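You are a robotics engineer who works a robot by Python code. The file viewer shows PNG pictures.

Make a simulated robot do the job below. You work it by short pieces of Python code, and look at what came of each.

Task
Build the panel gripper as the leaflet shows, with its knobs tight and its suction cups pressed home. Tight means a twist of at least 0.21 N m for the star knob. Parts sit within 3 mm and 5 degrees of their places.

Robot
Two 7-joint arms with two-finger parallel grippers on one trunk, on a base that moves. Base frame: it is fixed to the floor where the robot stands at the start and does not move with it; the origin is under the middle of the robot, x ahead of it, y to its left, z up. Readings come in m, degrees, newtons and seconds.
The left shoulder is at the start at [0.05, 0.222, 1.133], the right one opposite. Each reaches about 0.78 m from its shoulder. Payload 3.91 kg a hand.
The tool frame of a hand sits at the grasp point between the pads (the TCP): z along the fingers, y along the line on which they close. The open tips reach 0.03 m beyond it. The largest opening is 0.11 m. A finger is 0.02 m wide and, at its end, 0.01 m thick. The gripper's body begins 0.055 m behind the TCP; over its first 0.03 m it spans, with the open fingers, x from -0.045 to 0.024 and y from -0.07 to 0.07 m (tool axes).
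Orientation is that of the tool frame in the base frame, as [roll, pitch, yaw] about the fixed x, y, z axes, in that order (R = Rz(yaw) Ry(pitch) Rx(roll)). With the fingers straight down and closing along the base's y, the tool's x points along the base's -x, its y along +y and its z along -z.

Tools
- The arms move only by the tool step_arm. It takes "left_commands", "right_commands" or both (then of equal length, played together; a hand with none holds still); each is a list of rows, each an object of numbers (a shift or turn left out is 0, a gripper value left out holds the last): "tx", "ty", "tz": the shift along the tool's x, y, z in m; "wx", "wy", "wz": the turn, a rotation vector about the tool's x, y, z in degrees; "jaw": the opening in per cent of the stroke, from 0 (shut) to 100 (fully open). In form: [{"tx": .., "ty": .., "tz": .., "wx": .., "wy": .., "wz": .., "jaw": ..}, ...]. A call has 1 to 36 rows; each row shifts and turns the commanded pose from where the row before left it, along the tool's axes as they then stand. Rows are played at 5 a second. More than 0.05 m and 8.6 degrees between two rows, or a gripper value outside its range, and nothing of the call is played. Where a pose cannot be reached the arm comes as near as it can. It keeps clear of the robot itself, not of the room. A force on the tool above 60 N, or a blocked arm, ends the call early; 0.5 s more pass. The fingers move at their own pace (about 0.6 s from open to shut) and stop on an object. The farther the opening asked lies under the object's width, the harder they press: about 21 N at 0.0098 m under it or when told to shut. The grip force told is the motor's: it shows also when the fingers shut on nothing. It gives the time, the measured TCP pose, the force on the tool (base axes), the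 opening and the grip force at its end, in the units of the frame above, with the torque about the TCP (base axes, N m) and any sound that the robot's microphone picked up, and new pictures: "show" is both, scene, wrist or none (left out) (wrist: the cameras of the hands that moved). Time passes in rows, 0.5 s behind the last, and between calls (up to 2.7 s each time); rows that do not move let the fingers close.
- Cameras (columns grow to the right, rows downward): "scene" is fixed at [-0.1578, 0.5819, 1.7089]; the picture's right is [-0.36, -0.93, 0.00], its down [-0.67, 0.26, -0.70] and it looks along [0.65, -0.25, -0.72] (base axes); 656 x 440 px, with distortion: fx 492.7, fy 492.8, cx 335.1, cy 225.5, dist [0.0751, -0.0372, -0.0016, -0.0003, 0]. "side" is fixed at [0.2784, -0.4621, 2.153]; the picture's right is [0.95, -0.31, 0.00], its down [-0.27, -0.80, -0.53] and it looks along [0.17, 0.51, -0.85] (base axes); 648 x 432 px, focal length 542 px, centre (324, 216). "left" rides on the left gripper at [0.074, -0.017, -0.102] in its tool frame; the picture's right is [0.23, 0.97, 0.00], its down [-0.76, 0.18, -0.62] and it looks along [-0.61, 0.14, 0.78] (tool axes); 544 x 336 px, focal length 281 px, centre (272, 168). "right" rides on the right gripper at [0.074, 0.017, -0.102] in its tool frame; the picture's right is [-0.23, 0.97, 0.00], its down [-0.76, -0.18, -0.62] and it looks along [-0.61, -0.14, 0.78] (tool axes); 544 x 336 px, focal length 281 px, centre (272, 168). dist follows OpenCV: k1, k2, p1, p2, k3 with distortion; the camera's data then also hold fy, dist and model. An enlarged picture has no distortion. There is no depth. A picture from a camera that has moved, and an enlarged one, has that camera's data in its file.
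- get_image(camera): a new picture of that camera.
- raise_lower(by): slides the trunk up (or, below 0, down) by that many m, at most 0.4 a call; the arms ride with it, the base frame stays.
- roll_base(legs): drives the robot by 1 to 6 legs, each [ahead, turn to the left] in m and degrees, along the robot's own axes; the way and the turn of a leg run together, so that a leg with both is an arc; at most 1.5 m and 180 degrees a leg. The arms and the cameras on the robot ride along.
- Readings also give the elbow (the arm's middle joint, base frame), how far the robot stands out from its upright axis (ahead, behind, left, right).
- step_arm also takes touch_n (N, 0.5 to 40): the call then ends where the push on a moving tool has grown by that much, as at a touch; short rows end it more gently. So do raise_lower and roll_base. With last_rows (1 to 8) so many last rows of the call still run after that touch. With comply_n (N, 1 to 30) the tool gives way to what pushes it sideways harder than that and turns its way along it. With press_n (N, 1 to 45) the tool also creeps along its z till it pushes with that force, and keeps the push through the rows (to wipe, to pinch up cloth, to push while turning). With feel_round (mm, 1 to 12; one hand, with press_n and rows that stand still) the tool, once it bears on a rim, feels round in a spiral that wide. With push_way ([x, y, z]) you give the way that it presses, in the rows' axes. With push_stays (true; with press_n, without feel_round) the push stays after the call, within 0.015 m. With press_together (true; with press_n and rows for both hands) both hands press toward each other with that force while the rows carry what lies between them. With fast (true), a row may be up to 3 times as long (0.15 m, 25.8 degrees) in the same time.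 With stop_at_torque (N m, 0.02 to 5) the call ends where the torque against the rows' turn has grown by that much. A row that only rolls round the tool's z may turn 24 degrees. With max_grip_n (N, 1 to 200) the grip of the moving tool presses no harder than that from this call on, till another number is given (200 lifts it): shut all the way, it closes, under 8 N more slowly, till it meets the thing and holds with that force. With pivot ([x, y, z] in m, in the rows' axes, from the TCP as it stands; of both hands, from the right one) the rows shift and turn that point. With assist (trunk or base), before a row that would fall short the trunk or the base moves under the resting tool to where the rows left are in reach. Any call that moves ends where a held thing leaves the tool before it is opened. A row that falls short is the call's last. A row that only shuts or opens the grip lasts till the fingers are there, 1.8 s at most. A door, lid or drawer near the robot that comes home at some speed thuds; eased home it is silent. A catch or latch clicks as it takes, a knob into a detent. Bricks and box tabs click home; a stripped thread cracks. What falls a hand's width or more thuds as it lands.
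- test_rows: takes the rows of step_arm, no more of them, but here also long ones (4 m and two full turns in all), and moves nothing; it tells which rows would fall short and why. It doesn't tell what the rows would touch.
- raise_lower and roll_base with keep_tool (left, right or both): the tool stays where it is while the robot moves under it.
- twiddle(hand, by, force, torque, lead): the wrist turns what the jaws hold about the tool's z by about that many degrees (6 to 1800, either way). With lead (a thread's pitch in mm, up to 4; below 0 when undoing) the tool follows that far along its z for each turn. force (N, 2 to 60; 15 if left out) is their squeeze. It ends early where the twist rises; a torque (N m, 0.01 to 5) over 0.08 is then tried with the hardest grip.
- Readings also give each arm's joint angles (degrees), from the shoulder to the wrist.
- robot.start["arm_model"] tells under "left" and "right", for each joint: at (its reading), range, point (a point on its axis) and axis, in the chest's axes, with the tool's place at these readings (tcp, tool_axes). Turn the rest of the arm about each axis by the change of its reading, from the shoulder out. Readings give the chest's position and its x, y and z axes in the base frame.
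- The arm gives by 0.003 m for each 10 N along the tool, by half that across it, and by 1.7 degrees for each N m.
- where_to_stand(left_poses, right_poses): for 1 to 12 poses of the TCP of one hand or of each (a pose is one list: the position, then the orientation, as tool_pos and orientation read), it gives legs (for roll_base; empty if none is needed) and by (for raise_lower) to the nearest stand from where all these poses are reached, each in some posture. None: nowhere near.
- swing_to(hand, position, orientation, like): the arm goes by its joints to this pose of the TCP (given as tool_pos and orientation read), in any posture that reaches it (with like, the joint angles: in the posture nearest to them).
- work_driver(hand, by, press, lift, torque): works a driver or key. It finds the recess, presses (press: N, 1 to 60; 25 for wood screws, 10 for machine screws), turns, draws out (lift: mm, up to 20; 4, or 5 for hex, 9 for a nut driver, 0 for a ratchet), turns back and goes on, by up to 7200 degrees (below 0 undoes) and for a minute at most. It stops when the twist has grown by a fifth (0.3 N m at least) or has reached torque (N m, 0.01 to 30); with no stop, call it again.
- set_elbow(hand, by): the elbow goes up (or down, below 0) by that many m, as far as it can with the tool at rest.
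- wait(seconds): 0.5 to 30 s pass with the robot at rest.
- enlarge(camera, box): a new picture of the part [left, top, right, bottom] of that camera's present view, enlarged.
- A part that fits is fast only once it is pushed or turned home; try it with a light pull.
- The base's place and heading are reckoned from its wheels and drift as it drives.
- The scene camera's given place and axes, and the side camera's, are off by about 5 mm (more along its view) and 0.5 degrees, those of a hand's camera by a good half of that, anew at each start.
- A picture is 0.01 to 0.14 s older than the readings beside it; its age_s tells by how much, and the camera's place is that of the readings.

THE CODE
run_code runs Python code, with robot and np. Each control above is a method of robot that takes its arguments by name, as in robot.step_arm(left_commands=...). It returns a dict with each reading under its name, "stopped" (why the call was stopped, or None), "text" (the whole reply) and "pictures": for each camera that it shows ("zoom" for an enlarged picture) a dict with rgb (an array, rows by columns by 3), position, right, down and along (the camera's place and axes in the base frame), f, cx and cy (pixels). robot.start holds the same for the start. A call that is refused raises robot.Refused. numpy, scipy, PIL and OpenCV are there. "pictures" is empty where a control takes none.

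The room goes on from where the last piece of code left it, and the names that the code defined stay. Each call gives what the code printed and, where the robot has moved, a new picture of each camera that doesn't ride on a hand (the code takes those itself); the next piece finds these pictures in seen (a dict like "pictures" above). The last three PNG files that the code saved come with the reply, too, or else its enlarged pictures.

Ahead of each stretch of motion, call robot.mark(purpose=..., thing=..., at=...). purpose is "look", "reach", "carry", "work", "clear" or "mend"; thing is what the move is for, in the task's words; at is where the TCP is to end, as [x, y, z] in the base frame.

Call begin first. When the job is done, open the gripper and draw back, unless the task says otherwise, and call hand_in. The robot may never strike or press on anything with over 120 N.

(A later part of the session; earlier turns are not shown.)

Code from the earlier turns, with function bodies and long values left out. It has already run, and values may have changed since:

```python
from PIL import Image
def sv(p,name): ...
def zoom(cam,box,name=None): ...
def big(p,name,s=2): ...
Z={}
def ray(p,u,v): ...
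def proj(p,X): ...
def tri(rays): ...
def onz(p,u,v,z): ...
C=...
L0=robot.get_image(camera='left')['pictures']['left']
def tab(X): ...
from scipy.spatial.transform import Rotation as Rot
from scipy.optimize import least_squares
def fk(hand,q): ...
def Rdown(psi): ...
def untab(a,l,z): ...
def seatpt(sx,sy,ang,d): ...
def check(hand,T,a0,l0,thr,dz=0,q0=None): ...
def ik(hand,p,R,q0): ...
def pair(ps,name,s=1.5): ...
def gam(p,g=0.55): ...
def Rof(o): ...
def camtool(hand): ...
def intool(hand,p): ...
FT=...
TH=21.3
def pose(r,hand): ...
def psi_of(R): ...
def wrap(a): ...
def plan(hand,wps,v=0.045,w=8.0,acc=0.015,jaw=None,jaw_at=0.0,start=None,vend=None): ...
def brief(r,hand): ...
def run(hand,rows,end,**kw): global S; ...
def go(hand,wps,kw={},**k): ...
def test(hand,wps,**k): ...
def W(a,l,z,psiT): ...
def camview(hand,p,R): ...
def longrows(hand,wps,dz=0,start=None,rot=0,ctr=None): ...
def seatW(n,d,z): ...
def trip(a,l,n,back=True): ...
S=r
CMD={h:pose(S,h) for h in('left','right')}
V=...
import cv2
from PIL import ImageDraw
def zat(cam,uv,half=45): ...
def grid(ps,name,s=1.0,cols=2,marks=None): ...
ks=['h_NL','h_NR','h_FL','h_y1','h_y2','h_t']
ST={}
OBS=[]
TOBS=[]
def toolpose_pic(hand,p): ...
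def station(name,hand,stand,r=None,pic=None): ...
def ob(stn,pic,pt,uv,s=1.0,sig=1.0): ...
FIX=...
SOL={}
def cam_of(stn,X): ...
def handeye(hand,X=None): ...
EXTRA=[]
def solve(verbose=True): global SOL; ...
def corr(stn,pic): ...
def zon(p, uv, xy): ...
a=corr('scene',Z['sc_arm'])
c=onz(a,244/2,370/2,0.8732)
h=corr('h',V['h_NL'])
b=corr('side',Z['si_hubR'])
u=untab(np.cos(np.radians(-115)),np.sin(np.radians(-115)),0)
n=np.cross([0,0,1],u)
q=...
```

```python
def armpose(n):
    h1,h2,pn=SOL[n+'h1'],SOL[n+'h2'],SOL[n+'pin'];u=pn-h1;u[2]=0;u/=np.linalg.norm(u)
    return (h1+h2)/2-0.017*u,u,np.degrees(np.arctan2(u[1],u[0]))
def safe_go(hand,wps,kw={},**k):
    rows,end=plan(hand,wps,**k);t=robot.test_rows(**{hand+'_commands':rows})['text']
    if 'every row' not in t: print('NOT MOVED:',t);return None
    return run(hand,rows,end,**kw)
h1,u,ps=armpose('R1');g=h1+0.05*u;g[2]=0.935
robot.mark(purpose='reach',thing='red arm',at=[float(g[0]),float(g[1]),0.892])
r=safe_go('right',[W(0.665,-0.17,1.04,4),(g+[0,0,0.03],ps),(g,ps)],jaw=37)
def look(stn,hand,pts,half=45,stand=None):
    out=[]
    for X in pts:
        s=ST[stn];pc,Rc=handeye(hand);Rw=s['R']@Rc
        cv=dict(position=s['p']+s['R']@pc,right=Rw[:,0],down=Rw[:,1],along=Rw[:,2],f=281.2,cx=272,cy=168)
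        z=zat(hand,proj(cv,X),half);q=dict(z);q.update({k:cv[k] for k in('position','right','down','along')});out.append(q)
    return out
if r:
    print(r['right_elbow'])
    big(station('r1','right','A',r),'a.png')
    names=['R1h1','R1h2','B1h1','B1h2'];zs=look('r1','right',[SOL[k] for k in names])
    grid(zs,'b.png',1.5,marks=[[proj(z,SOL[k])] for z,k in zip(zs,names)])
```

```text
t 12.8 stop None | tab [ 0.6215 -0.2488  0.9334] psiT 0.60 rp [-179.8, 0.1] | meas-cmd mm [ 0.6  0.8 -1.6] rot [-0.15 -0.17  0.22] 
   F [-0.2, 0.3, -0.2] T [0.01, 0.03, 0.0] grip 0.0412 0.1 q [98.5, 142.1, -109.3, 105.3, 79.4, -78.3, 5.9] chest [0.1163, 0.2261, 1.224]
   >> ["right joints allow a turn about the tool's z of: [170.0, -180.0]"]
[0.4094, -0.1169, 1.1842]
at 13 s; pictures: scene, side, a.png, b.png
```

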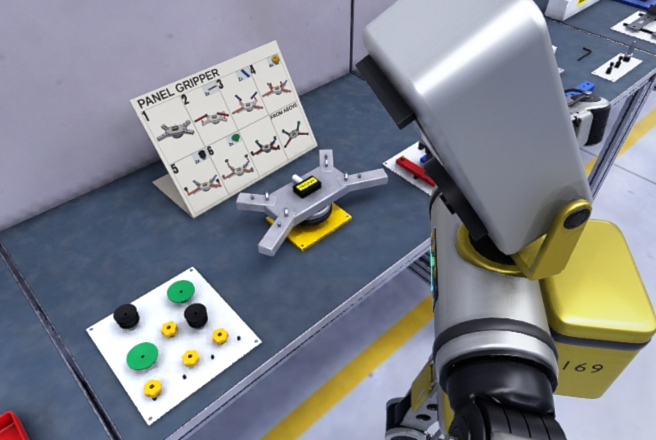

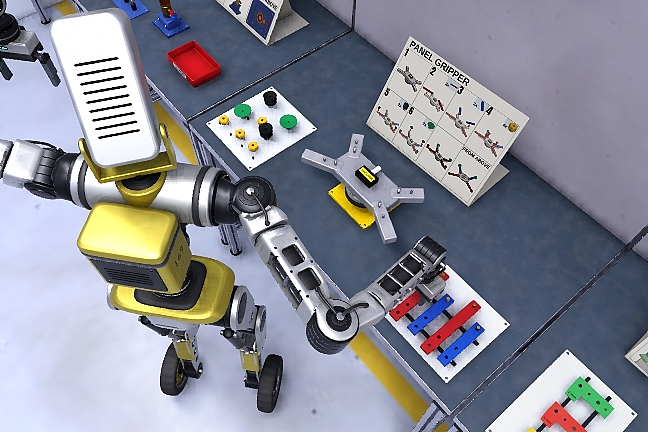

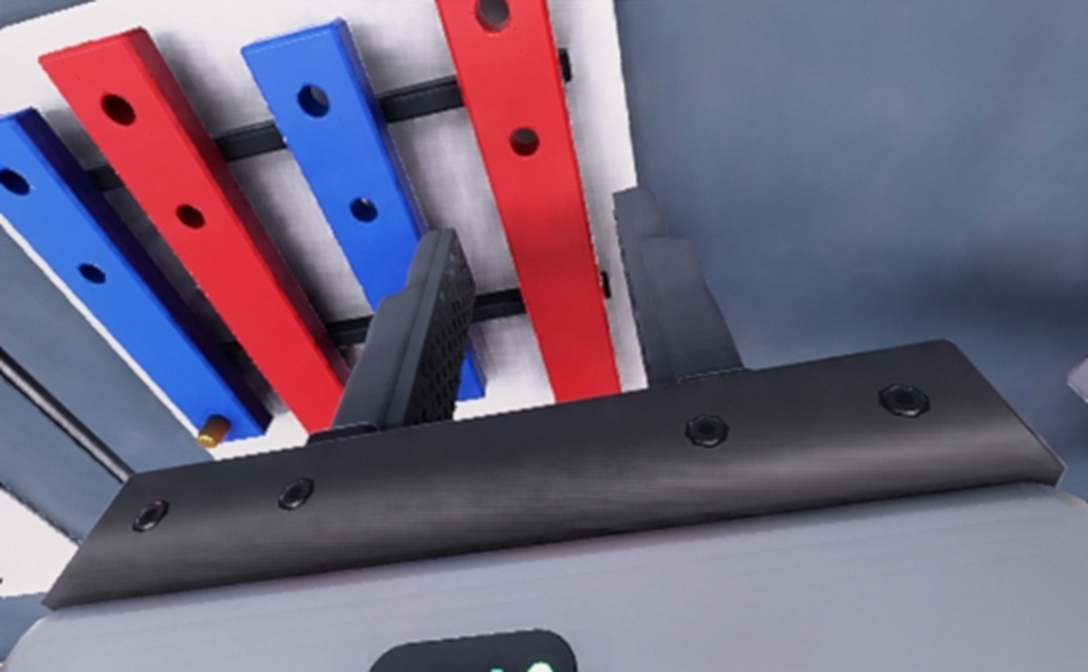

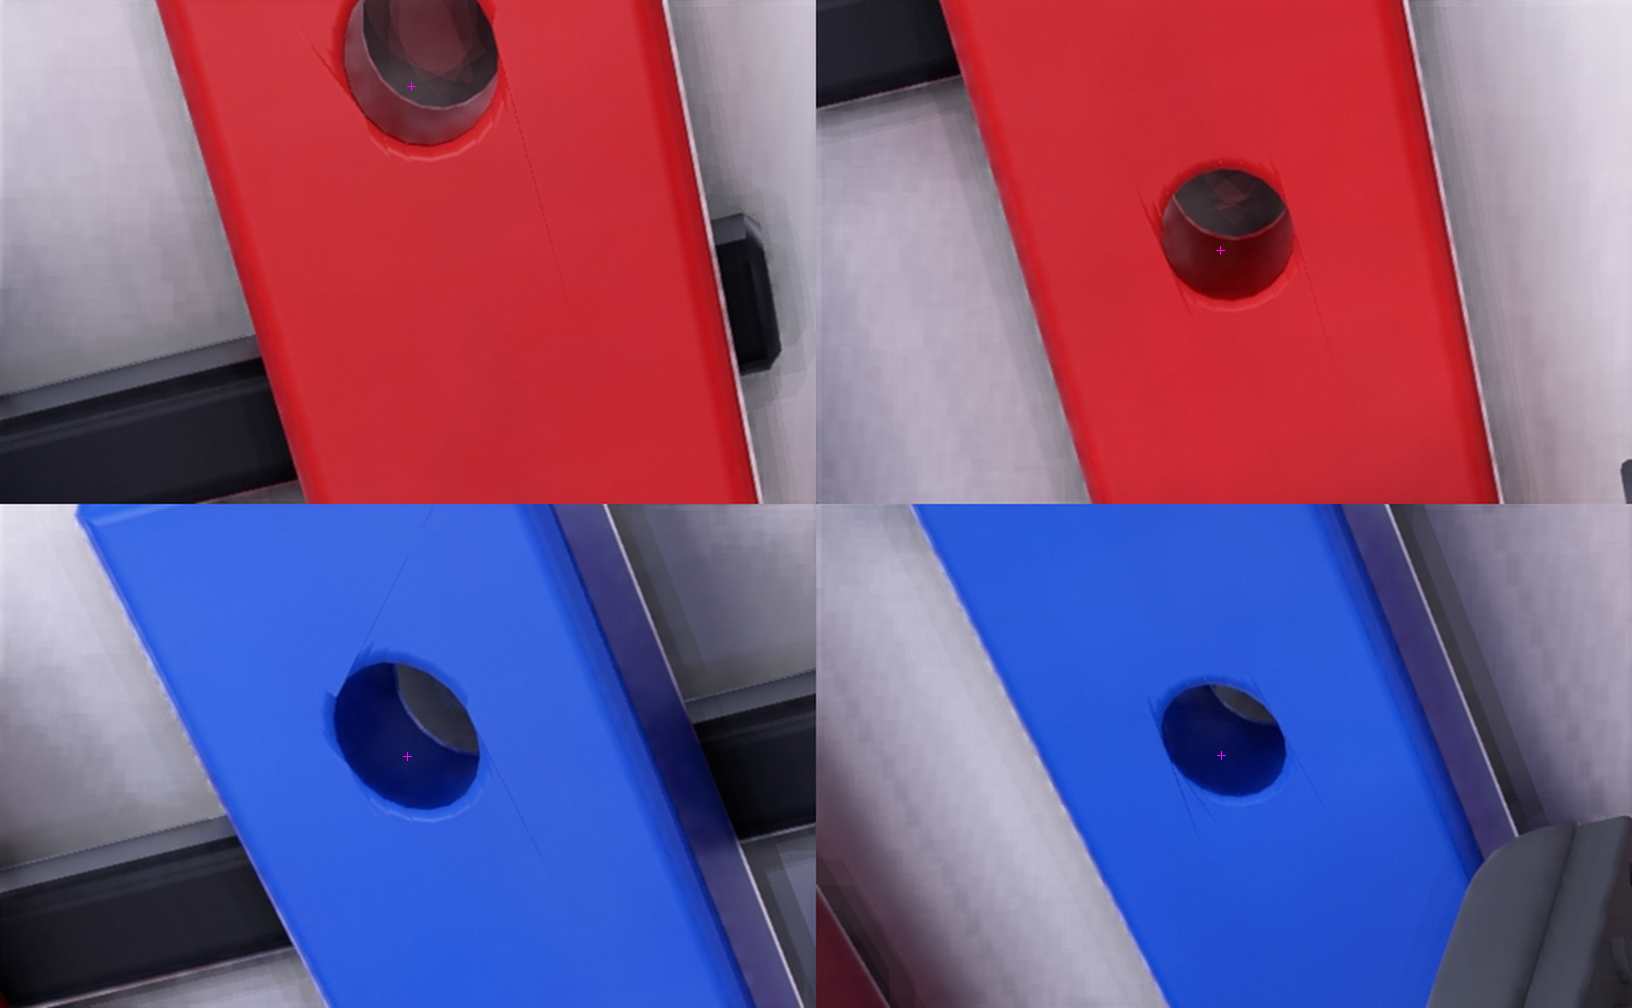

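```python
from scipy.ndimage import map_coordinates, gaussian_filter
def fitcircle(P):
    P=np.asarray(P);c=P.mean(0)
    s=least_squares(lambda x:(np.linalg.norm(P-x[:2],axis=1)-x[2])*1000,np.r_[c,np.linalg.norm(P-c,axis=1).mean()],loss='cauchy',f_scale=0.08,x_scale=1e-3)
    return s.x[:2],s.x[2],np.median(np.abs(s.fun))
def rimfit(pic,X,feat,r0,r1,sign=1,iters=3,angs=None):
    """edge of a horizontal circle near X; feat rises outward if sign=1"""
    F=gaussian_filter(feat(np.asarray(pic['rgb']).astype(float)),0.8);H,Wd=F.shape;c=np.array(X,float)
    for it in range(iters):
        P=[];rr=np.linspace(r0,r1,160)
        for a in (np.radians(np.arange(0,360,5)) if angs is None else np.radians(angs)):
            L=c+np.outer(rr,[np.cos(a),np.sin(a),0]);uv=proj(pic,L)
            ok=(uv[:,0]>1)&(uv[:,0]<Wd-1)&(uv[:,1]>1)&(uv[:,1]<H-1)
            if ok.sum()<110: continue
            v=map_coordinates(F,[uv[ok,1]-.5,uv[ok,0]-.5],order=1);g=sign*np.gradient(gaussian_filter(v,1.5));i=np.argmax(g)
            P.append(L[ok][i])
        P=np.array(P);xy,rad,e=fitcircle(P[:,:2]);c=np.r_[xy,c[2]]
        if it==0: w_=(r1-r0)/2
        r0,r1=max(rad-w_*0.6,0.0003),rad+w_*0.6
    return c,rad,e,proj(pic,c+rad*np.c_[np.cos(np.arange(0,6.28,.08)),np.sin(np.arange(0,6.28,.08)),0*np.arange(0,6.28,.08)])
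fred=lambda I:I[...,0]-I[...,1]*0.5
fblue=lambda I:I[...,2]+I[...,1]*0.5-I[...,0]*1.0
names=['R1h1','R1h2','B1h1','B1h2','R2h1','R2h2','B2h1','B2h2'];zs=look('r1','right',[SOL[k] for k in names]);ms=[]
for z,k in zip(zs,names):
    c,rad,e,ring=rimfit(z,SOL[k],fred if k[0]=='R' else fblue,0.002,0.0075);print(k,tab(c),round(rad*2000,2),round(e,3));ms.append([ring,proj(z,c)])
    ob('r1',z,k,proj(z,c),1,1.5)
grid(zs,'a.png',0.75,cols=4,marks=ms)
EXTRA.append(lambda X:[(np.linalg.norm(X[n+'h1']-X[n+'h2'])-0.034)/0.0002 for n in('R1','R2','B1','B2')]+[(np.linalg.norm((X[n+'s']-X[n+'p'])[:2])-0.034)/0.0002 for n in('NL','NR','FL','FR')]
   +[(X[n+'s'][2]-X['NLs'][2])/0.0002 for n in('NR','FL','FR')]+[(X[n+'p'][2]-X['NLp'][2])/0.0002 for n in('NR','FL','FR')]+[(X[k][2]-X['R1h1'][2])/0.0002 for k in ['R1h2','B1h1','B1h2','R2h1','R2h2','B2h1','B2h2']])
solve(2)
for k in names+['NLs','NLp','NRs','NRp']: print(k,tab(SOL[k]))
print([ (tab(a)) for a,b in ST['r1']['samples']],tab(CMD['right'][0]))
```

```text
R1h1 [ 0.5697 -0.2488  0.8729] 8.86 0.027
R1h2 [ 0.6035 -0.2486  0.8738] 8.59 0.012
B1h1 [ 0.5798 -0.3039  0.8732] 8.8 0.012
B1h2 [ 0.6139 -0.3038  0.8733] 8.58 0.011
R2h1 [ 0.5699 -0.3591  0.8732] 8.79 0.011
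R2h2 [ 0.604  -0.3589  0.8734] 8.57 0.013
B2h1 [ 0.5818 -0.4057  0.8729] 8.77 0.014
B2h2 [ 0.6159 -0.4051  0.8733] 8.57 0.03
rms 0.2455914109934314 worst [('side', 'FRs', array([-0.9,  0.2])), ('side', 'B1pin', array([ 0.4, -0.7])), ('side', 'R2pin', array([ 0.4, -0.6])), ('scene', 'R1h2', array([-0.6,  0.2]))]
scene [0.9 3.6 3.4] [ 0.02  0.05 -0.13]
side [ 0.  -0.3 -2.1] [-0.23 -0.19 -0.03]
left [ 1.3 -0.1  3.4] [-0.01  0.    0.14]
right [-1.1  1.1 -2.6] [-0.03  0.06  0.02]
sd_0 [-2.4  2.3 -0. ] [-0.  -0.   0.4]
st_h [-0.3  0.2  0.1] [ 0.01  0.02 -0.03]
st_L0 [-0. -0. -0.] [-0.01 -0.01  0.02]
st_r1 [ 0.3 -0.2 -0.1] [ 0.   -0.    0.01]
tip [-0.0001 -0.    ]
R1h1 [ 0.5698 -0.249   0.8735]
R1h2 [ 0.6038 -0.249   0.8735]
B1h1 [ 0.5799 -0.304   0.8735]
B1h2 [ 0.6139 -0.304   0.8735]
R2h1 [ 0.57   -0.3591  0.8735]
R2h2 [ 0.604  -0.3591  0.8735]
B2h1 [ 0.5817 -0.4053  0.8735]
B2h2 [ 0.6157 -0.405   0.8735]
NLs [0.7088 0.1632 0.9705]
NLp [0.6945 0.194  0.9577]
NRs [ 0.7094 -0.0168  0.9705]
NRp [ 0.6949 -0.0476  0.9578]
[array([ 0.6202, -0.2462,  0.9327]), array([ 0.6215, -0.2488,  0.9334])] [ 0.6206 -0.2493  0.935 ]
at 13 s; pictures: a.png
```

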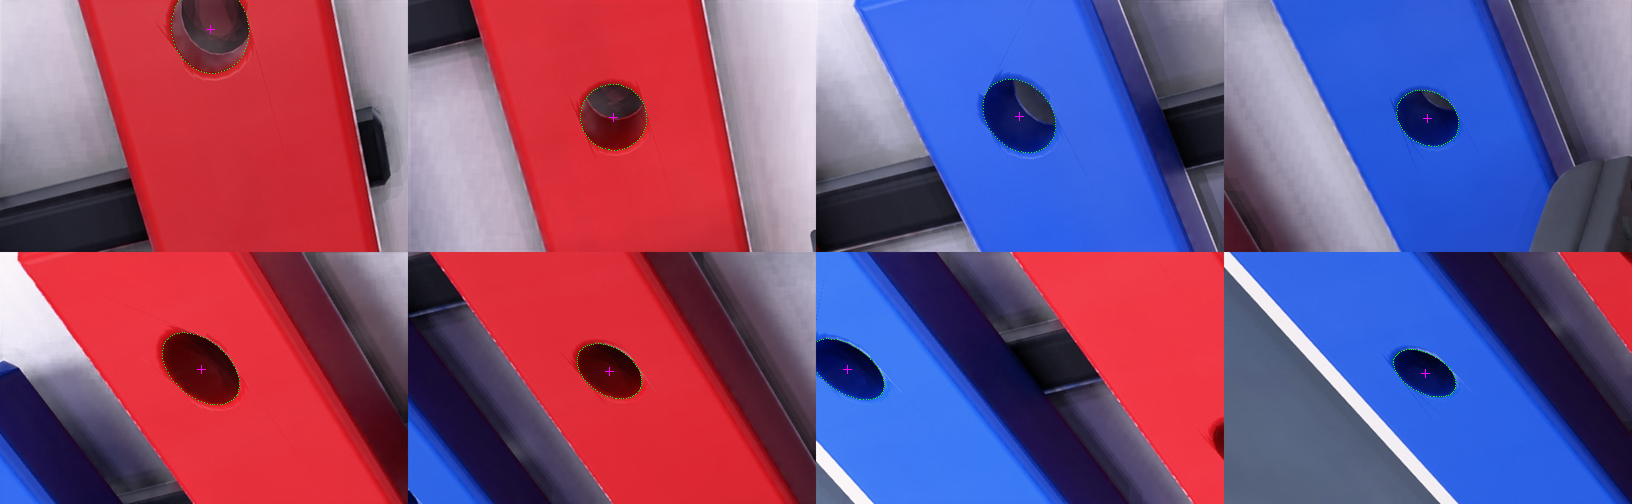

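```python
def est(stn):
    s=ST[stn];d=SOL.get('st_'+stn,np.zeros(6));return s['p']+d[:3],Rot.from_rotvec(d[3:]).as_matrix()@s['R']
CMD['right']=est('r1')
h1,u,ps=armpose('R1');g=h1+0.048*u;g[2]=0.8925
rows,end=plan('right',[(g+[0,0,0.02],ps),(g,ps)],v=0.02,acc=0.008)
rows+=[{},{'jaw':0}]
r=run('right',rows,end)
big(station('g1','right','A',r),'a.png')
zs=look('g1','right',[SOL[k] for k in('R1h1','R1h2','B1h1','B1h2')]);ms=[]
for z,k in zip(zs,('R1h1','R1h2','B1h1','B1h2')):
    c,rad,e,ring=rimfit(z,SOL[k],fred if k[0]=='R' else fblue,0.002,0.0075);print(k,tab(c),round(rad*2000,2),round(e,3));ms.append([ring,proj(z,c)])
grid(zs,'b.png',1,marks=ms)
```

```text
t 14.3 stop None | tab [ 0.6181 -0.2495  0.8927] psiT 0.00 rp [179.5, 0.0] | meas-cmd mm [ 0.5 -0.4  0.2] rot [ 0.47  0.18 -0.23] 
   F [1.1, 0.1, 0.1] T [-0.01, -0.04, 0.05] grip 0.0275 20.4 q [89.5, 137.3, -116.6, 102.3, 84.8, -63.6, 6.9] chest [0.1177, 0.2262, 1.2203]
   >> ["right joints allow a turn about the tool's z of: [170.0, -180.0]"]
R1h1 [ 0.5693 -0.249   0.8735] 8.78 0.021
R1h2 [ 0.6032 -0.2489  0.8735] 8.55 0.032
B1h1 [ 0.5793 -0.3037  0.8735] 8.77 0.012
B1h2 [ 0.6133 -0.3037  0.8735] 8.56 0.012
at 14 s; pictures: scene, side, a.png, b.png
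```

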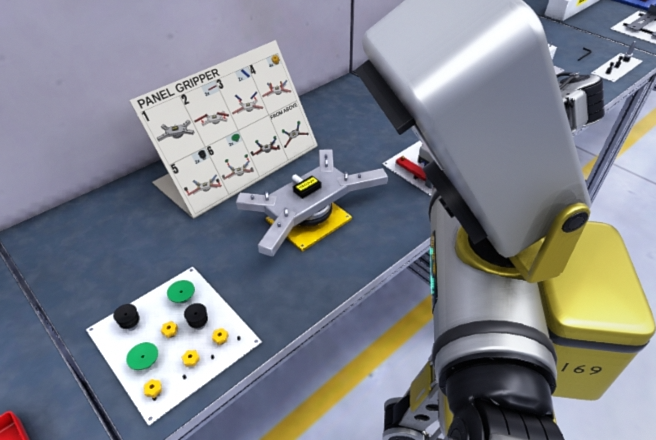

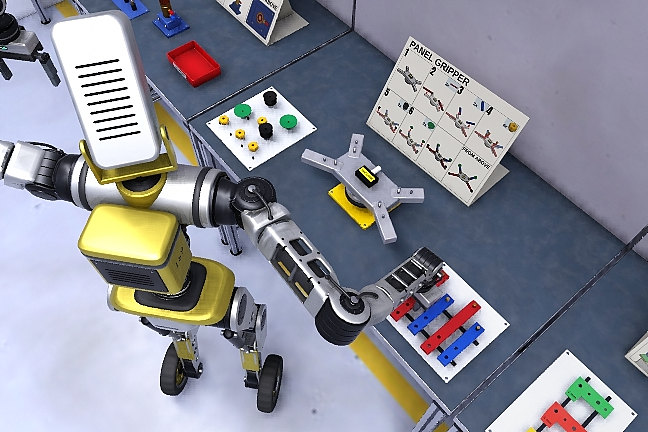

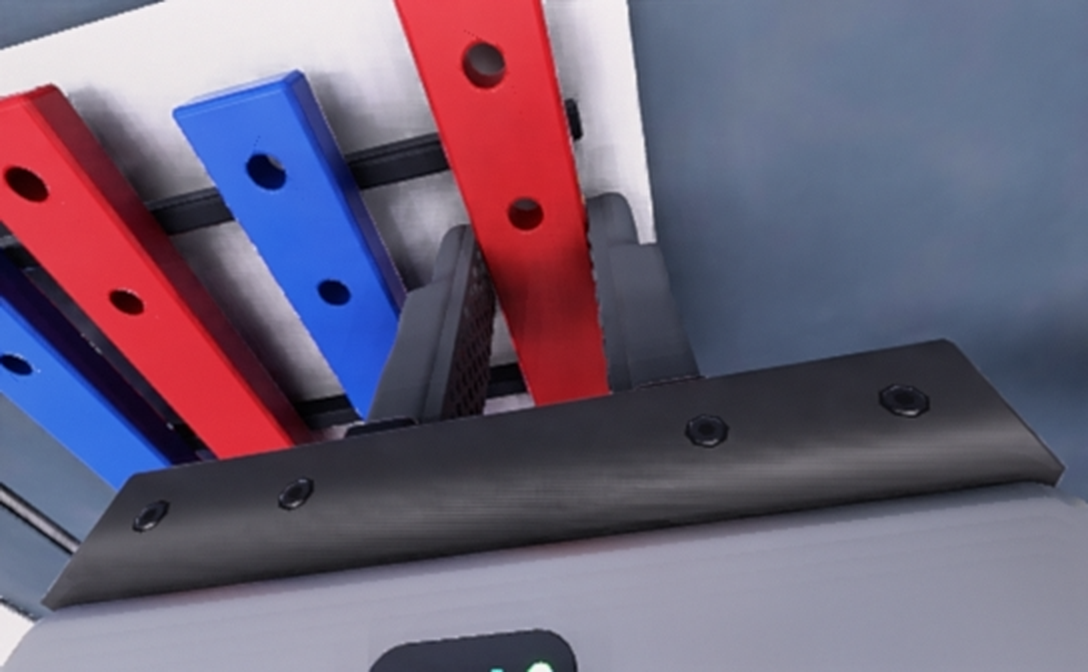

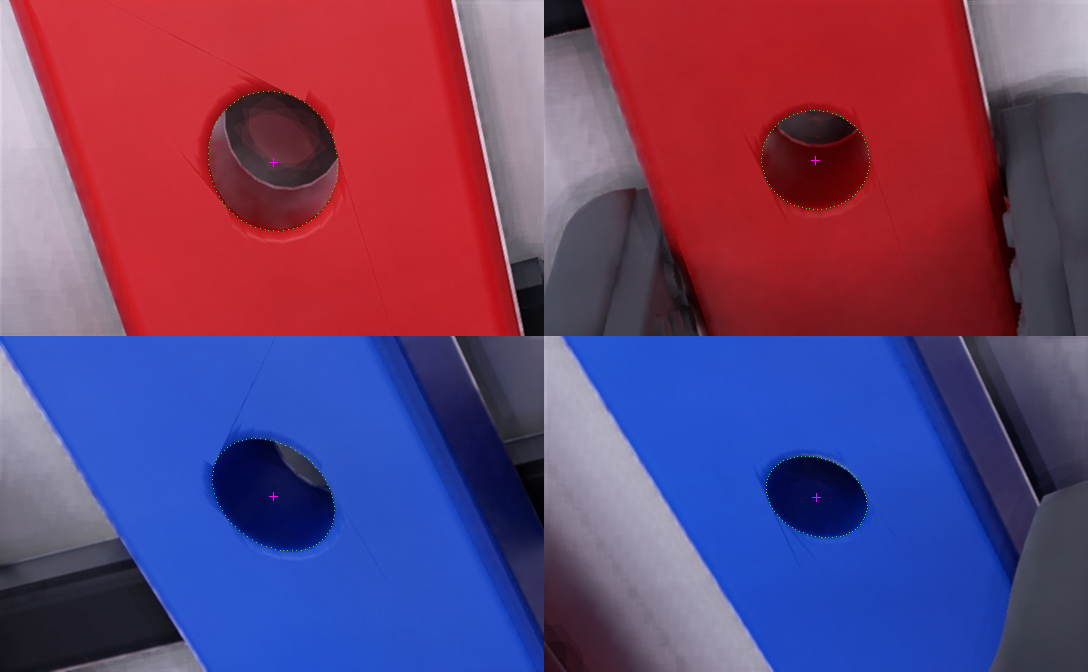

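```python
def addholes(stn,names,hand='right'):
    zs=look(stn,hand,[SOL[k] for k in names]);out={}
    for z,k in zip(zs,names):
        c,rad,e,ring=rimfit(z,SOL[k],fred if k[0]=='R' else fblue,0.002,0.0075)
        if e<0.06 and 0.004<rad<0.0047: ob(stn,z,k,proj(z,c),1,1.5)
        else: print('bad',k,rad,e)
addholes('g1',['B1h1','B1h2','R2h1','R2h2','B2h2'])
solve(2)
def toolpic(hand,z):
    pc,Rc=handeye(hand);q=dict(z);q.update(position=pc,right=Rc[:,0],down=Rc[:,1],along=Rc[:,2]);return q
def lookT(hand,pts,half=45):
    pc,Rc=handeye(hand);cv=dict(position=pc,right=Rc[:,0],down=Rc[:,1],along=Rc[:,2],f=281.2,cx=272,cy=168)
    return [toolpic(hand,zat(hand,proj(cv,X),half)) for X in pts]
def held(guess,col):
    zs=lookT('right',guess);out=[];ms=[]
    for z,X in zip(zs,guess):
        c,rad,e,ring=rimfit(z,X,fred if col=='R' else fblue,0.002,0.0075);out.append(c);ms.append([ring,proj(z,c)]);print(' held',c,round(rad*2000,2),round(e,3))
    print(' spacing',np.linalg.norm(out[0]-out[1]))
    return out,zs,ms
p,R=est('g1');print(tab(p),np.degrees(Rot.from_matrix(R@Rdown(psi_of(R)).T).as_rotvec()),psi_of(R)-TH)
HT,_,_=held([R.T@(SOL[k]-p) for k in('R1h1','R1h2')],'R')
CMD['right']=(p,R)
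def seatpose(n,HT):
    s,pn=SOL[n+'s'],SOL[n+'p'];d=pn-s;a=np.degrees(np.arctan2(d[1],d[0]))
    e=Rdown(0)@(HT[1]-HT[0]);ps=a-np.degrees(np.arctan2(e[1],e[0]));R=Rdown(ps)
    t=(s+pn)/2-R@((HT[0]+HT[1])/2);t[2]=s[2]+HT[0][2]+0.012   # underside level with the stud's top
    return t,ps,R
t,ps,Rt=seatpose('NL',HT);print(tab(t),ps-TH)
hov=t+Rt[:,1]*0.025+[0,0,0.012]
robot.mark(purpose='carry',thing='red arm',at=[float(x) for x in t-[0,0,0.021]])
wps=[(p+[0,0,0.04],psi_of(R)),W(0.635,-0.22,1.01,8),W(0.675,-0.03,1.045,55),W(0.668,0.15,1.03,108),(hov,ps)]
r=safe_go('right',wps)
if r:
    big(station('n1','right','A',r),'a.png')
    HT,zh,mh=held(HT,'R')
    zs=look('n1','right',[SOL['NLs'],SOL['NLp']])
    grid(zs+zh,'b.png',1.5,marks=[[proj(z,SOL[k])] for z,k in zip(zs,('NLs','NLp'))]+mh)
```

```text
rms 0.24076806012732874 worst [('side', 'FRs', array([-0.9,  0.2])), ('side', 'B1pin', array([ 0.4, -0.7])), ('side', 'R2pin', array([ 0.4, -0.6])), ('scene', 'R1h2', array([-0.6,  0.3]))]
scene [0.9 3.7 3.4] [ 0.02  0.05 -0.14]
side [ 0.  -0.5 -2. ] [-0.23 -0.18 -0.03]
left [ 1.3 -0.1  3.4] [-0.01  0.01  0.15]
right [-1.1  1.1 -2.6] [-0.03  0.07  0.03]
sd_0 [-2.6  2.5 -0. ] [-0.   -0.    0.38]
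st_h [-0.3  0.2  0. ] [ 0.01  0.02 -0.04]
st_L0 [-0. -0. -0.] [-0.01 -0.01  0.02]
st_r1 [ 0.1 -0.3 -0.2] [ 0.    0.   -0.01]
st_g1 [0.2 0.  0.2] [-0.01 -0.01  0.02]
tip [-0.0001 -0.    ]
[ 0.6175 -0.249   0.8928] [ 0.4472  0.2864 -0.0005] 0.06297921273643681
 held [ 0.0478 -0.0003  0.0195] 8.82 0.013
 held [ 0.0139 -0.0002  0.0194] 8.59 0.03
 spacing 0.0339536955625595
[0.6884 0.2065 1.0019] 114.96307575756556
t 18.6 stop None | tab [0.6666 0.1951 1.0134] psiT 115.00 rp [-179.9, -0.5] | meas-cmd mm [ 1.1 -0.5 -0.5] rot [-0.27 -0.43  0.04] 
   F [0.2, -0.3, -1.7] T [-0.04, -0.08, 0.01] grip 0.0275 21.0 q [76.6, 69.3, -78.5, 118.6, 85.0, -91.7, -25.3] chest [0.1166, 0.2259, 1.2232]
   >> ["right joints allow a turn about the tool's z of: [190.0, -140.0]"]
 held [ 0.0478 -0.0002  0.0195] 8.83 0.029
 held [ 0.0139 -0.0002  0.0194] 8.5 0.062
 spacing 0.03388990085531486
at 19 s; pictures: scene, side, a.png, b.png
```

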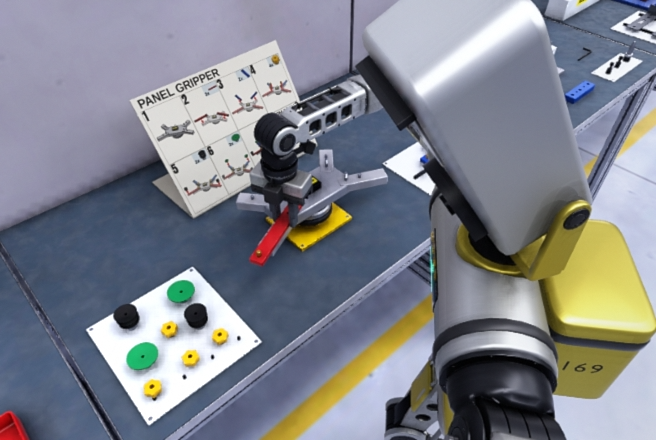

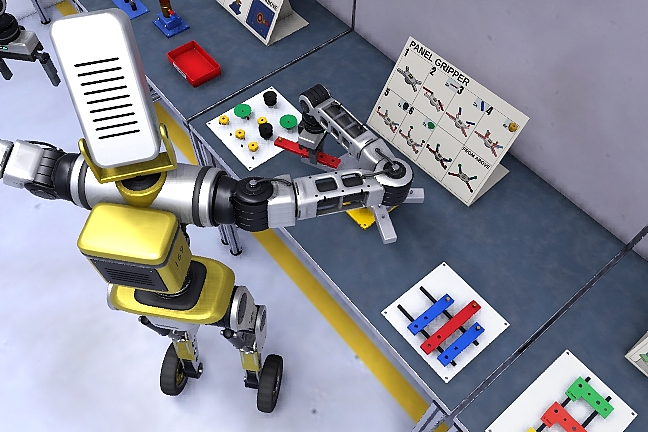

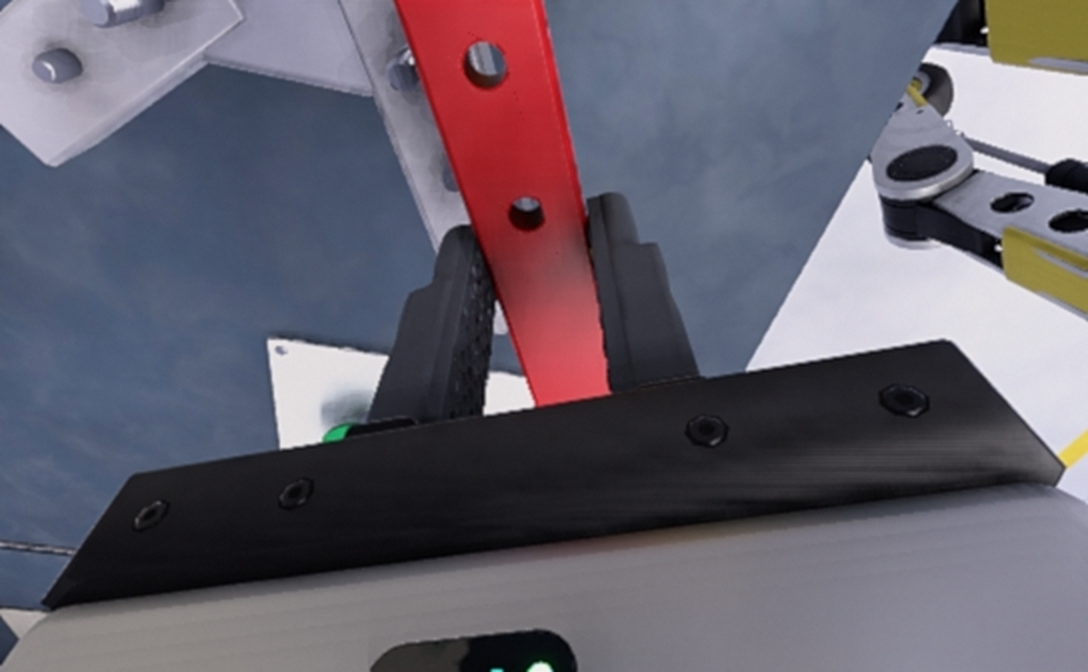

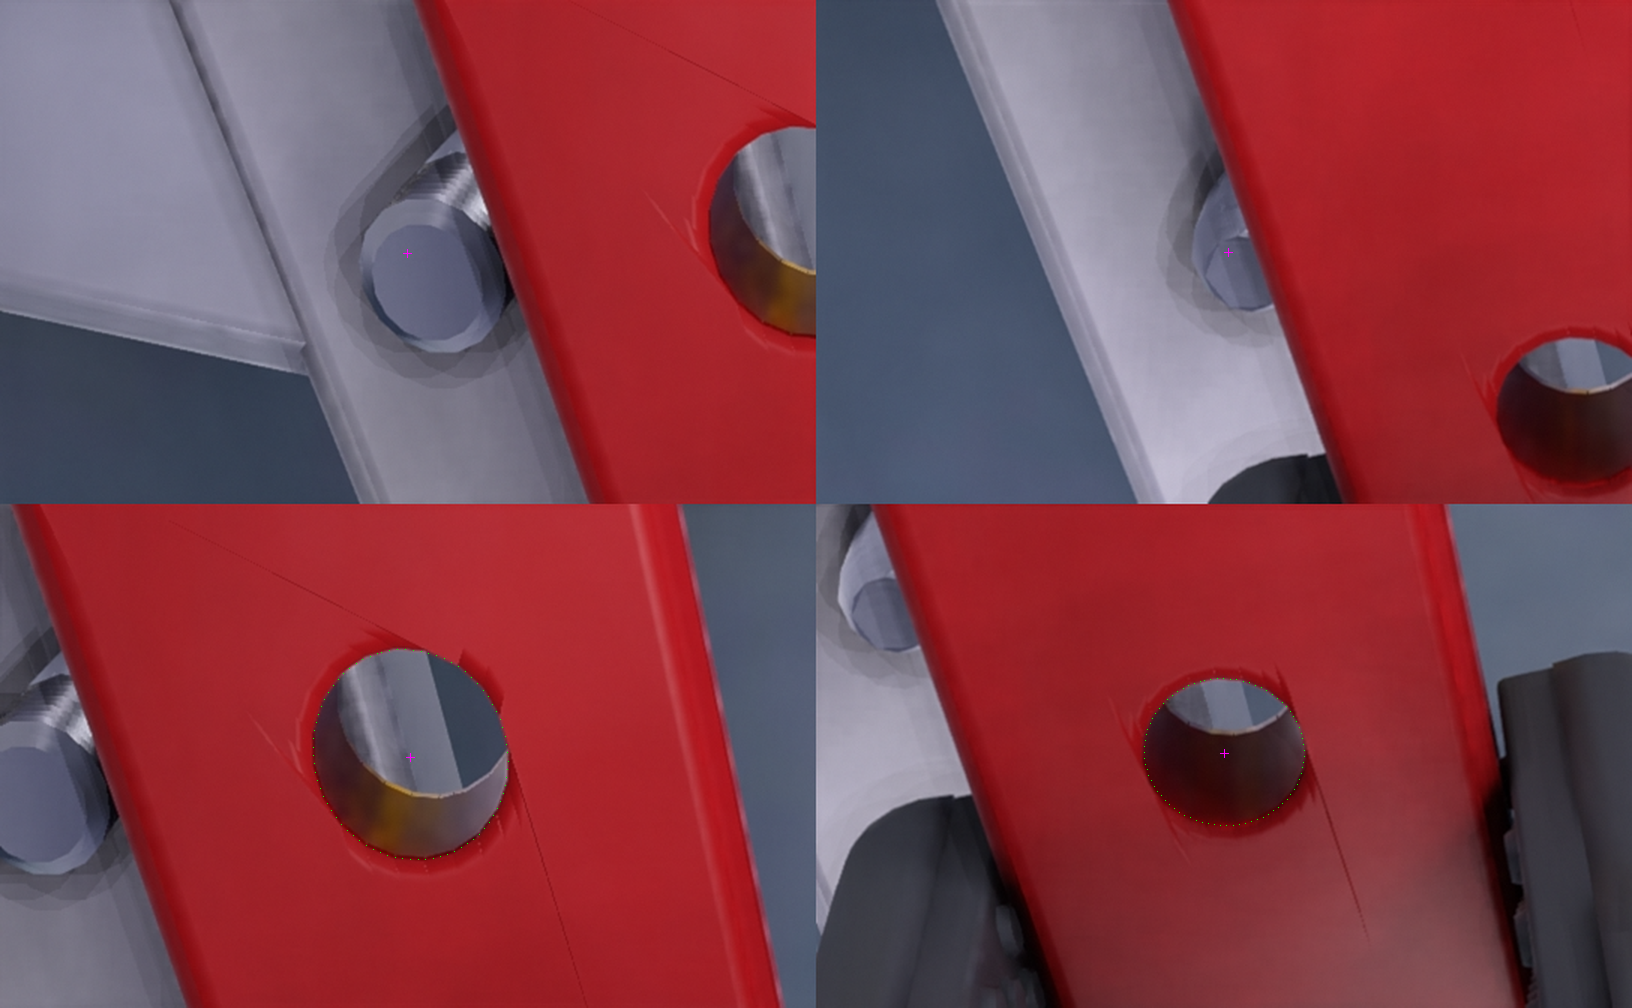

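```python
ob('n1',zs[0],'NLs',(422,282),1.5,1.5);ob('n1',zs[1],'NLp',(430,273),1.5,3)
z2=look('n1','right',[SOL['FLp'],SOL['FLs'],SOL['scrA']])
grid(z2,'a.png',1.5,marks=[[proj(z,SOL[k])] for z,k in zip(z2,('FLp','FLs','scrA'))])
```

```text
at 19 s; pictures: a.png
```

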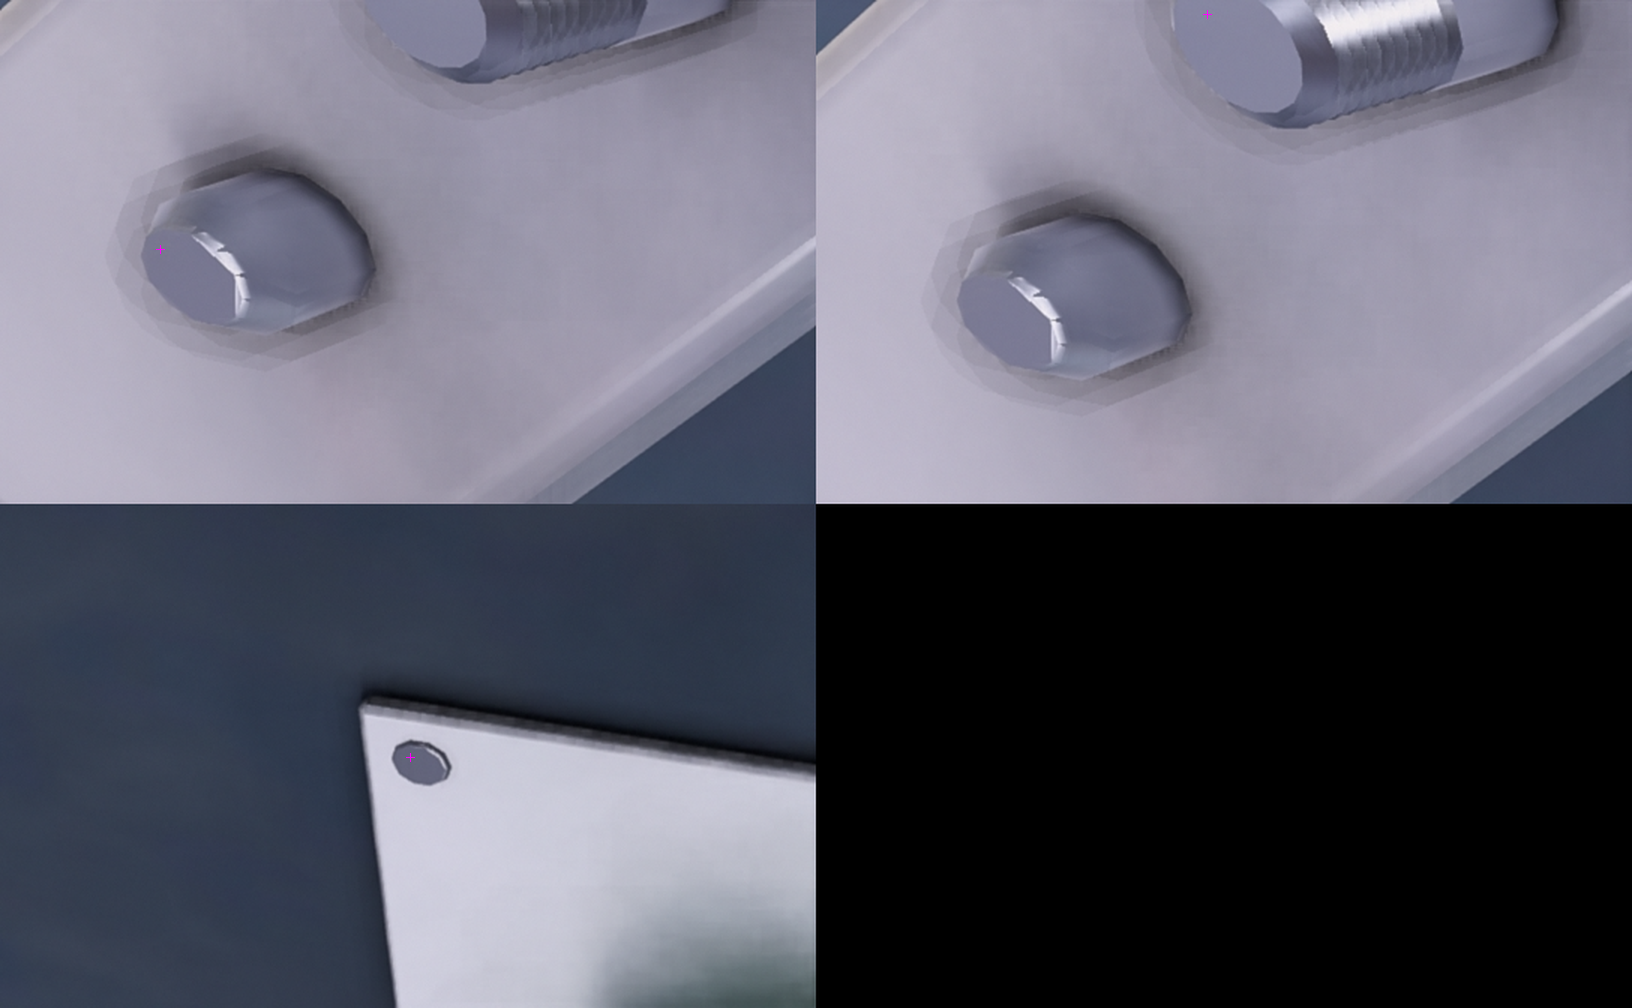

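```python
ob('n1',z2[0],'FLp',(191,275),1.5,2);ob('n1',z2[1],'FLs',(422,50),1.5,3);ob('n1',z2[2],'scrA',(421,260),1.5,1.3)
solve(2)
HT,_,_=held(HT,'R')
p,R=est('n1');CMD['right']=(p,R)
print('stud,pin in tool',R.T@(SOL['NLs']-p),R.T@(SOL['NLp']-p))
t,ps,Rt=seatpose('NL',HT);print(tab(t),ps-TH)
r=go('right',[(t+Rt[:,1]*0.006+[0,0,0.008],ps),(t+[0,0,0.003],ps)],v=0.02,acc=0.006)
big(station('n2','right','A',r),'a.png')
HT,zh,mh=held(HT,'R')
def circ(X,rad): 
    a=np.arange(0,6.28,.06);return np.array(X)+rad*np.c_[np.cos(a),np.sin(a),0*a]
z2=look('n2','right',[SOL['FLp'],SOL['scrA']])
mh[0].append(proj(zh[0],circ(HT[0]+[0,0,0.015],0.003)))
grid(zh+z2,'b.png',1.5,marks=mh+[[proj(z,SOL[k])] for z,k in zip(z2,('FLp','scrA'))])
```

```text
rms 0.25086547102041645 worst [('n1', 'NLp', array([-1. , -0.1])), ('side', 'FRs', array([-0.9,  0.3])), ('side', 'B1pin', array([ 0.4, -0.7])), ('side', 'R2pin', array([ 0.4, -0.6]))]
scene [0.7 4.2 3.8] [-0.01  0.06 -0.14]
side [ 0.3 -0.8 -0.8] [-0.25 -0.17 -0.03]
left [ 1.3 -0.   3.4] [-0.    0.01  0.15]
right [-1.1  1.1 -2.7] [ 0.   0.1 -0. ]
sd_0 [-3.3  2.4  0. ] [-0.   -0.    0.44]
st_h [-0.8  0.7  0.1] [ 0.02  0.04 -0.02]
st_L0 [-0. -0. -0.] [-0.01 -0.    0.02]
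st_r1 [ 0.  -0.2 -0.2] [ 0.    0.   -0.01]
st_g1 [0.1 0.1 0.1] [-0.01 -0.    0.02]
st_n1 [ 0.6 -0.5  0.1] [ 0.01 -0.02 -0.01]
tip [-0.0001  0.    ]
 held [ 0.0479 -0.0002  0.0195] 8.83 0.029
 held [ 0.014  -0.0001  0.0194] 8.49 0.062
 spacing 0.03390977381514796
stud,pin in tool [ 0.0456 -0.025   0.0436] [ 0.0115 -0.0247  0.0561]
[0.6878 0.2072 1.0017] 115.20788943300185
t 20.0 stop None | tab [0.688  0.208  1.0037] psiT 115.00 rp [179.9, 0.0] | meas-cmd mm [-0.1  0.8 -1. ] rot [-0.07  0.07 -0.21] 
   F [-1.0, -0.4, -1.2] T [-0.06, -0.04, -0.01] grip 0.0275 21.0 q [75.8, 66.3, -78.6, 112.4, 84.2, -90.7, -28.6] chest [0.1166, 0.226, 1.2232]
   >> ["right joints allow a turn about the tool's z of: [200.0, -140.0]"]
 held [ 0.0479 -0.0002  0.0195] 8.82 0.031
 held [ 0.0139 -0.0001  0.0194] 8.5 0.052
 spacing 0.03391440944255189
at 20 s; pictures: scene, side, a.png, b.png
```

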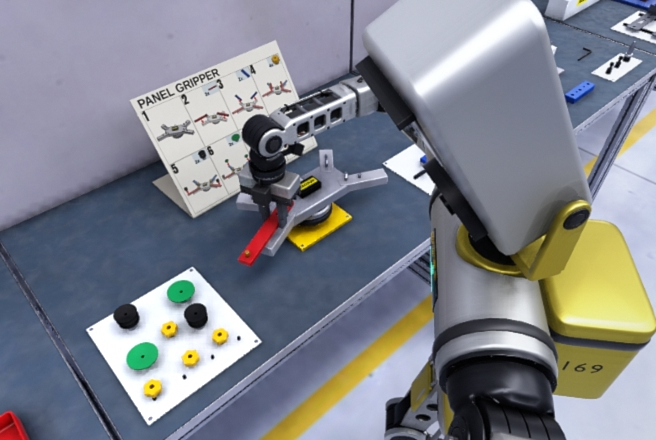

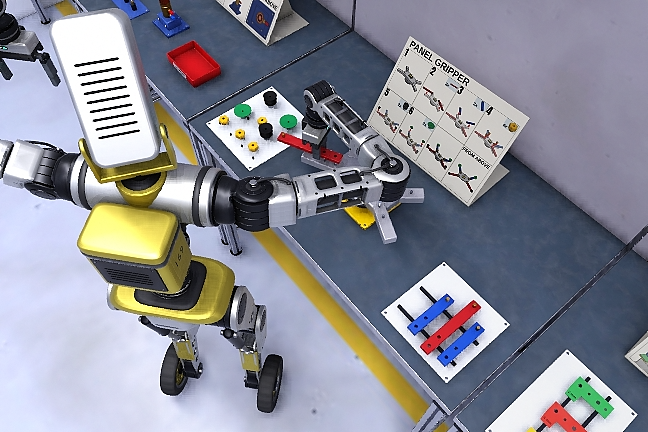

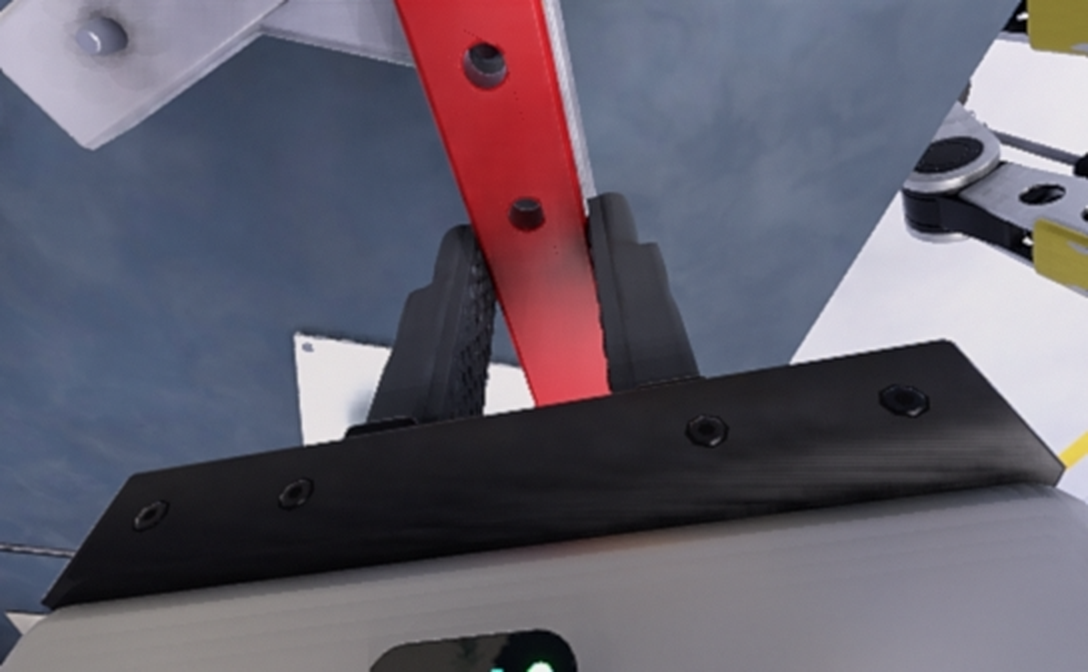

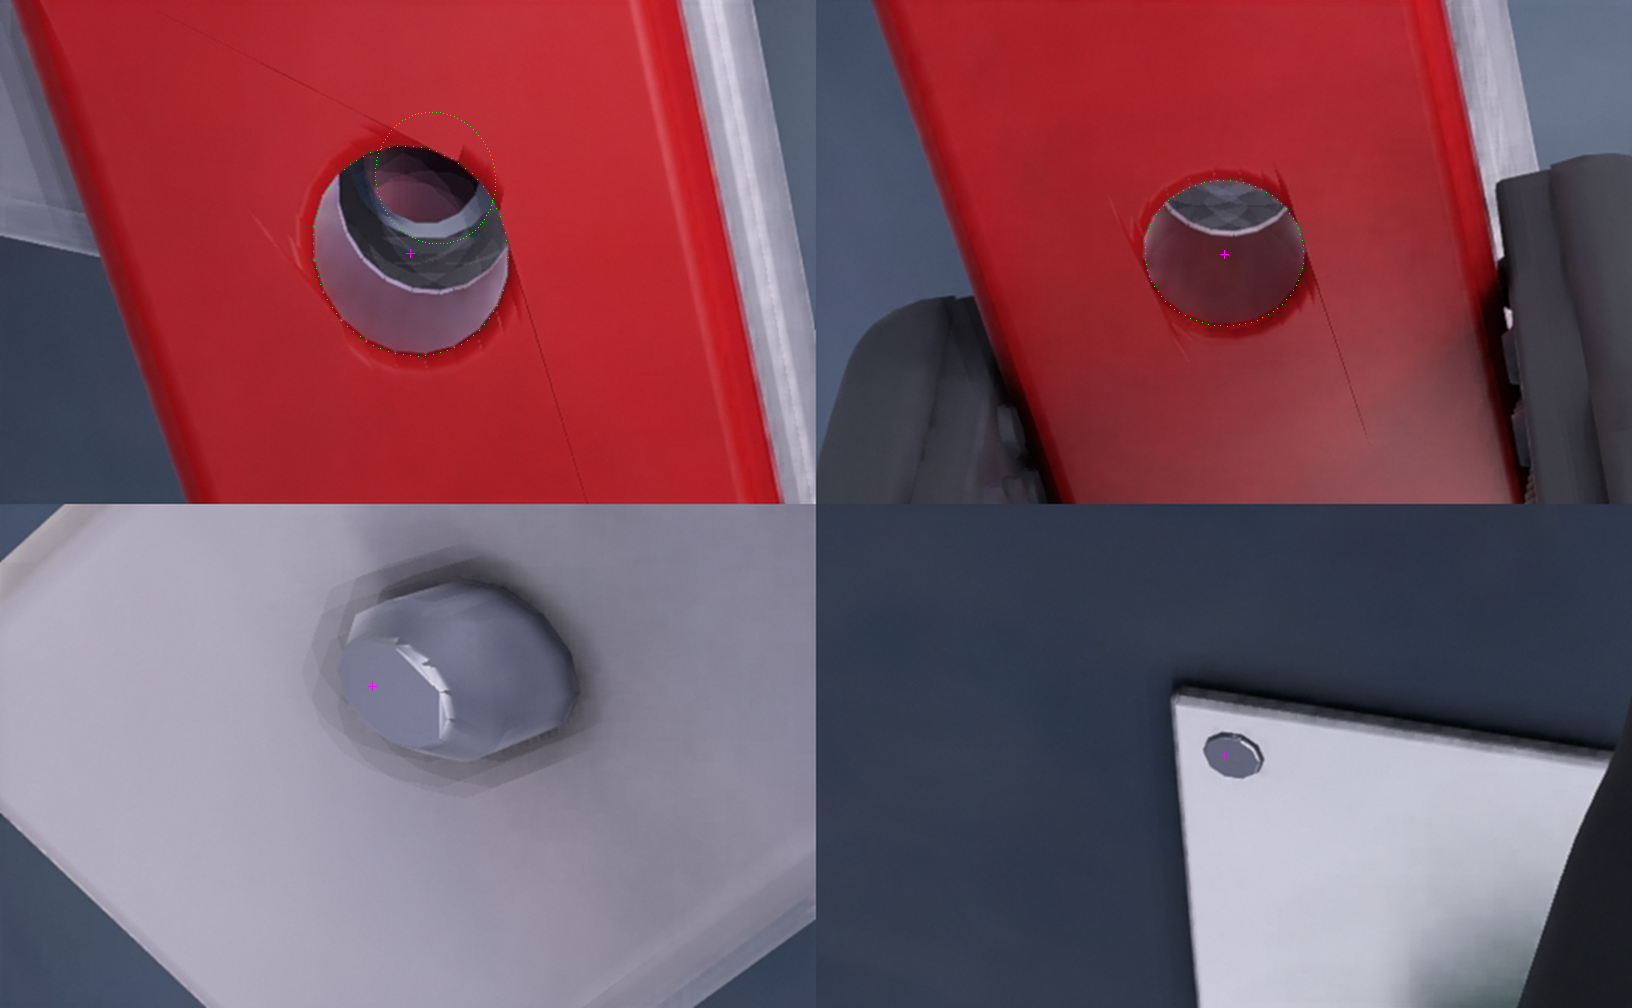

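```python
ob('n2',zh[0],'NLs',(425,160),1.5,3);ob('n2',z2[0],'FLp',(390,187),1.5,2);ob('n2',z2[1],'scrA',(417,251),1.5,1.3)
solve(2)
p,R=est('n2')
print('stud,pin in tool',R.T@(SOL['NLs']-p),R.T@(SOL['NLp']-p),HT)
t,ps,Rt=seatpose('NL',HT);print(tab(t),ps-TH,tab(p),psi_of(R)-TH,np.degrees(Rot.from_matrix(R@Rt.T).as_rotvec()))
for th_ in(0.008,0.010,0.012):
    print(th_,proj(zh[0],circ(HT[0]+[0,0,th_],0.0044))[:,1].max()*1.5,proj(zh[1],circ(HT[1]+[0,0,th_],0.0043))[:,1].max()*1.5)
```

```text
rms 0.2520801008159679 worst [('n1', 'NLp', array([-1. , -0.1])), ('side', 'FRs', array([-0.9,  0.3])), ('side', 'B1pin', array([ 0.4, -0.7])), ('side', 'R2pin', array([ 0.4, -0.6]))]
scene [0.7 4.2 3.6] [-0.02  0.06 -0.14]
side [ 0.3 -0.5 -0.8] [-0.26 -0.17 -0.03]
left [ 1.3 -0.   3.4] [0.   0.02 0.15]
right [-1.   1.1 -2.7] [ 0.01  0.09 -0.03]
sd_0 [-3.4  2.   0. ] [-0.   -0.    0.47]
st_h [-1.   0.6  0.1] [ 0.02  0.05 -0.01]
st_L0 [-0. -0. -0.] [-0.02 -0.    0.02]
st_r1 [ 0.  -0.2 -0.2] [ 0.  0. -0.]
st_g1 [0.1 0.  0.1] [-0.01 -0.    0.02]
st_n1 [ 0.3 -0.6  0.1] [-0.01 -0.02 -0.01]
st_n2 [ 0.5  0.1 -0. ] [ 0.04 -0.01  0.  ]
tip [-0.0001  0.    ]
stud,pin in tool [ 0.049  -0.0005  0.034 ] [ 0.0151 -0.0003  0.0467] [array([ 0.0479, -0.0002,  0.0195]), array([ 0.0139, -0.0001,  0.0194])]
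[0.6875 0.2072 1.0018] 115.22712879266005 [0.6869 0.2082 1.0042] 115.08323885305656 [-0.1282  0.0258 -0.144 ]
0.008 310.0686860414724 259.9429117842616
0.01 299.3395967291542 244.1154476787469
0.012 288.8746210257922 228.62363565168937
at 20 s; pictures: none, as the robot has not moved
```

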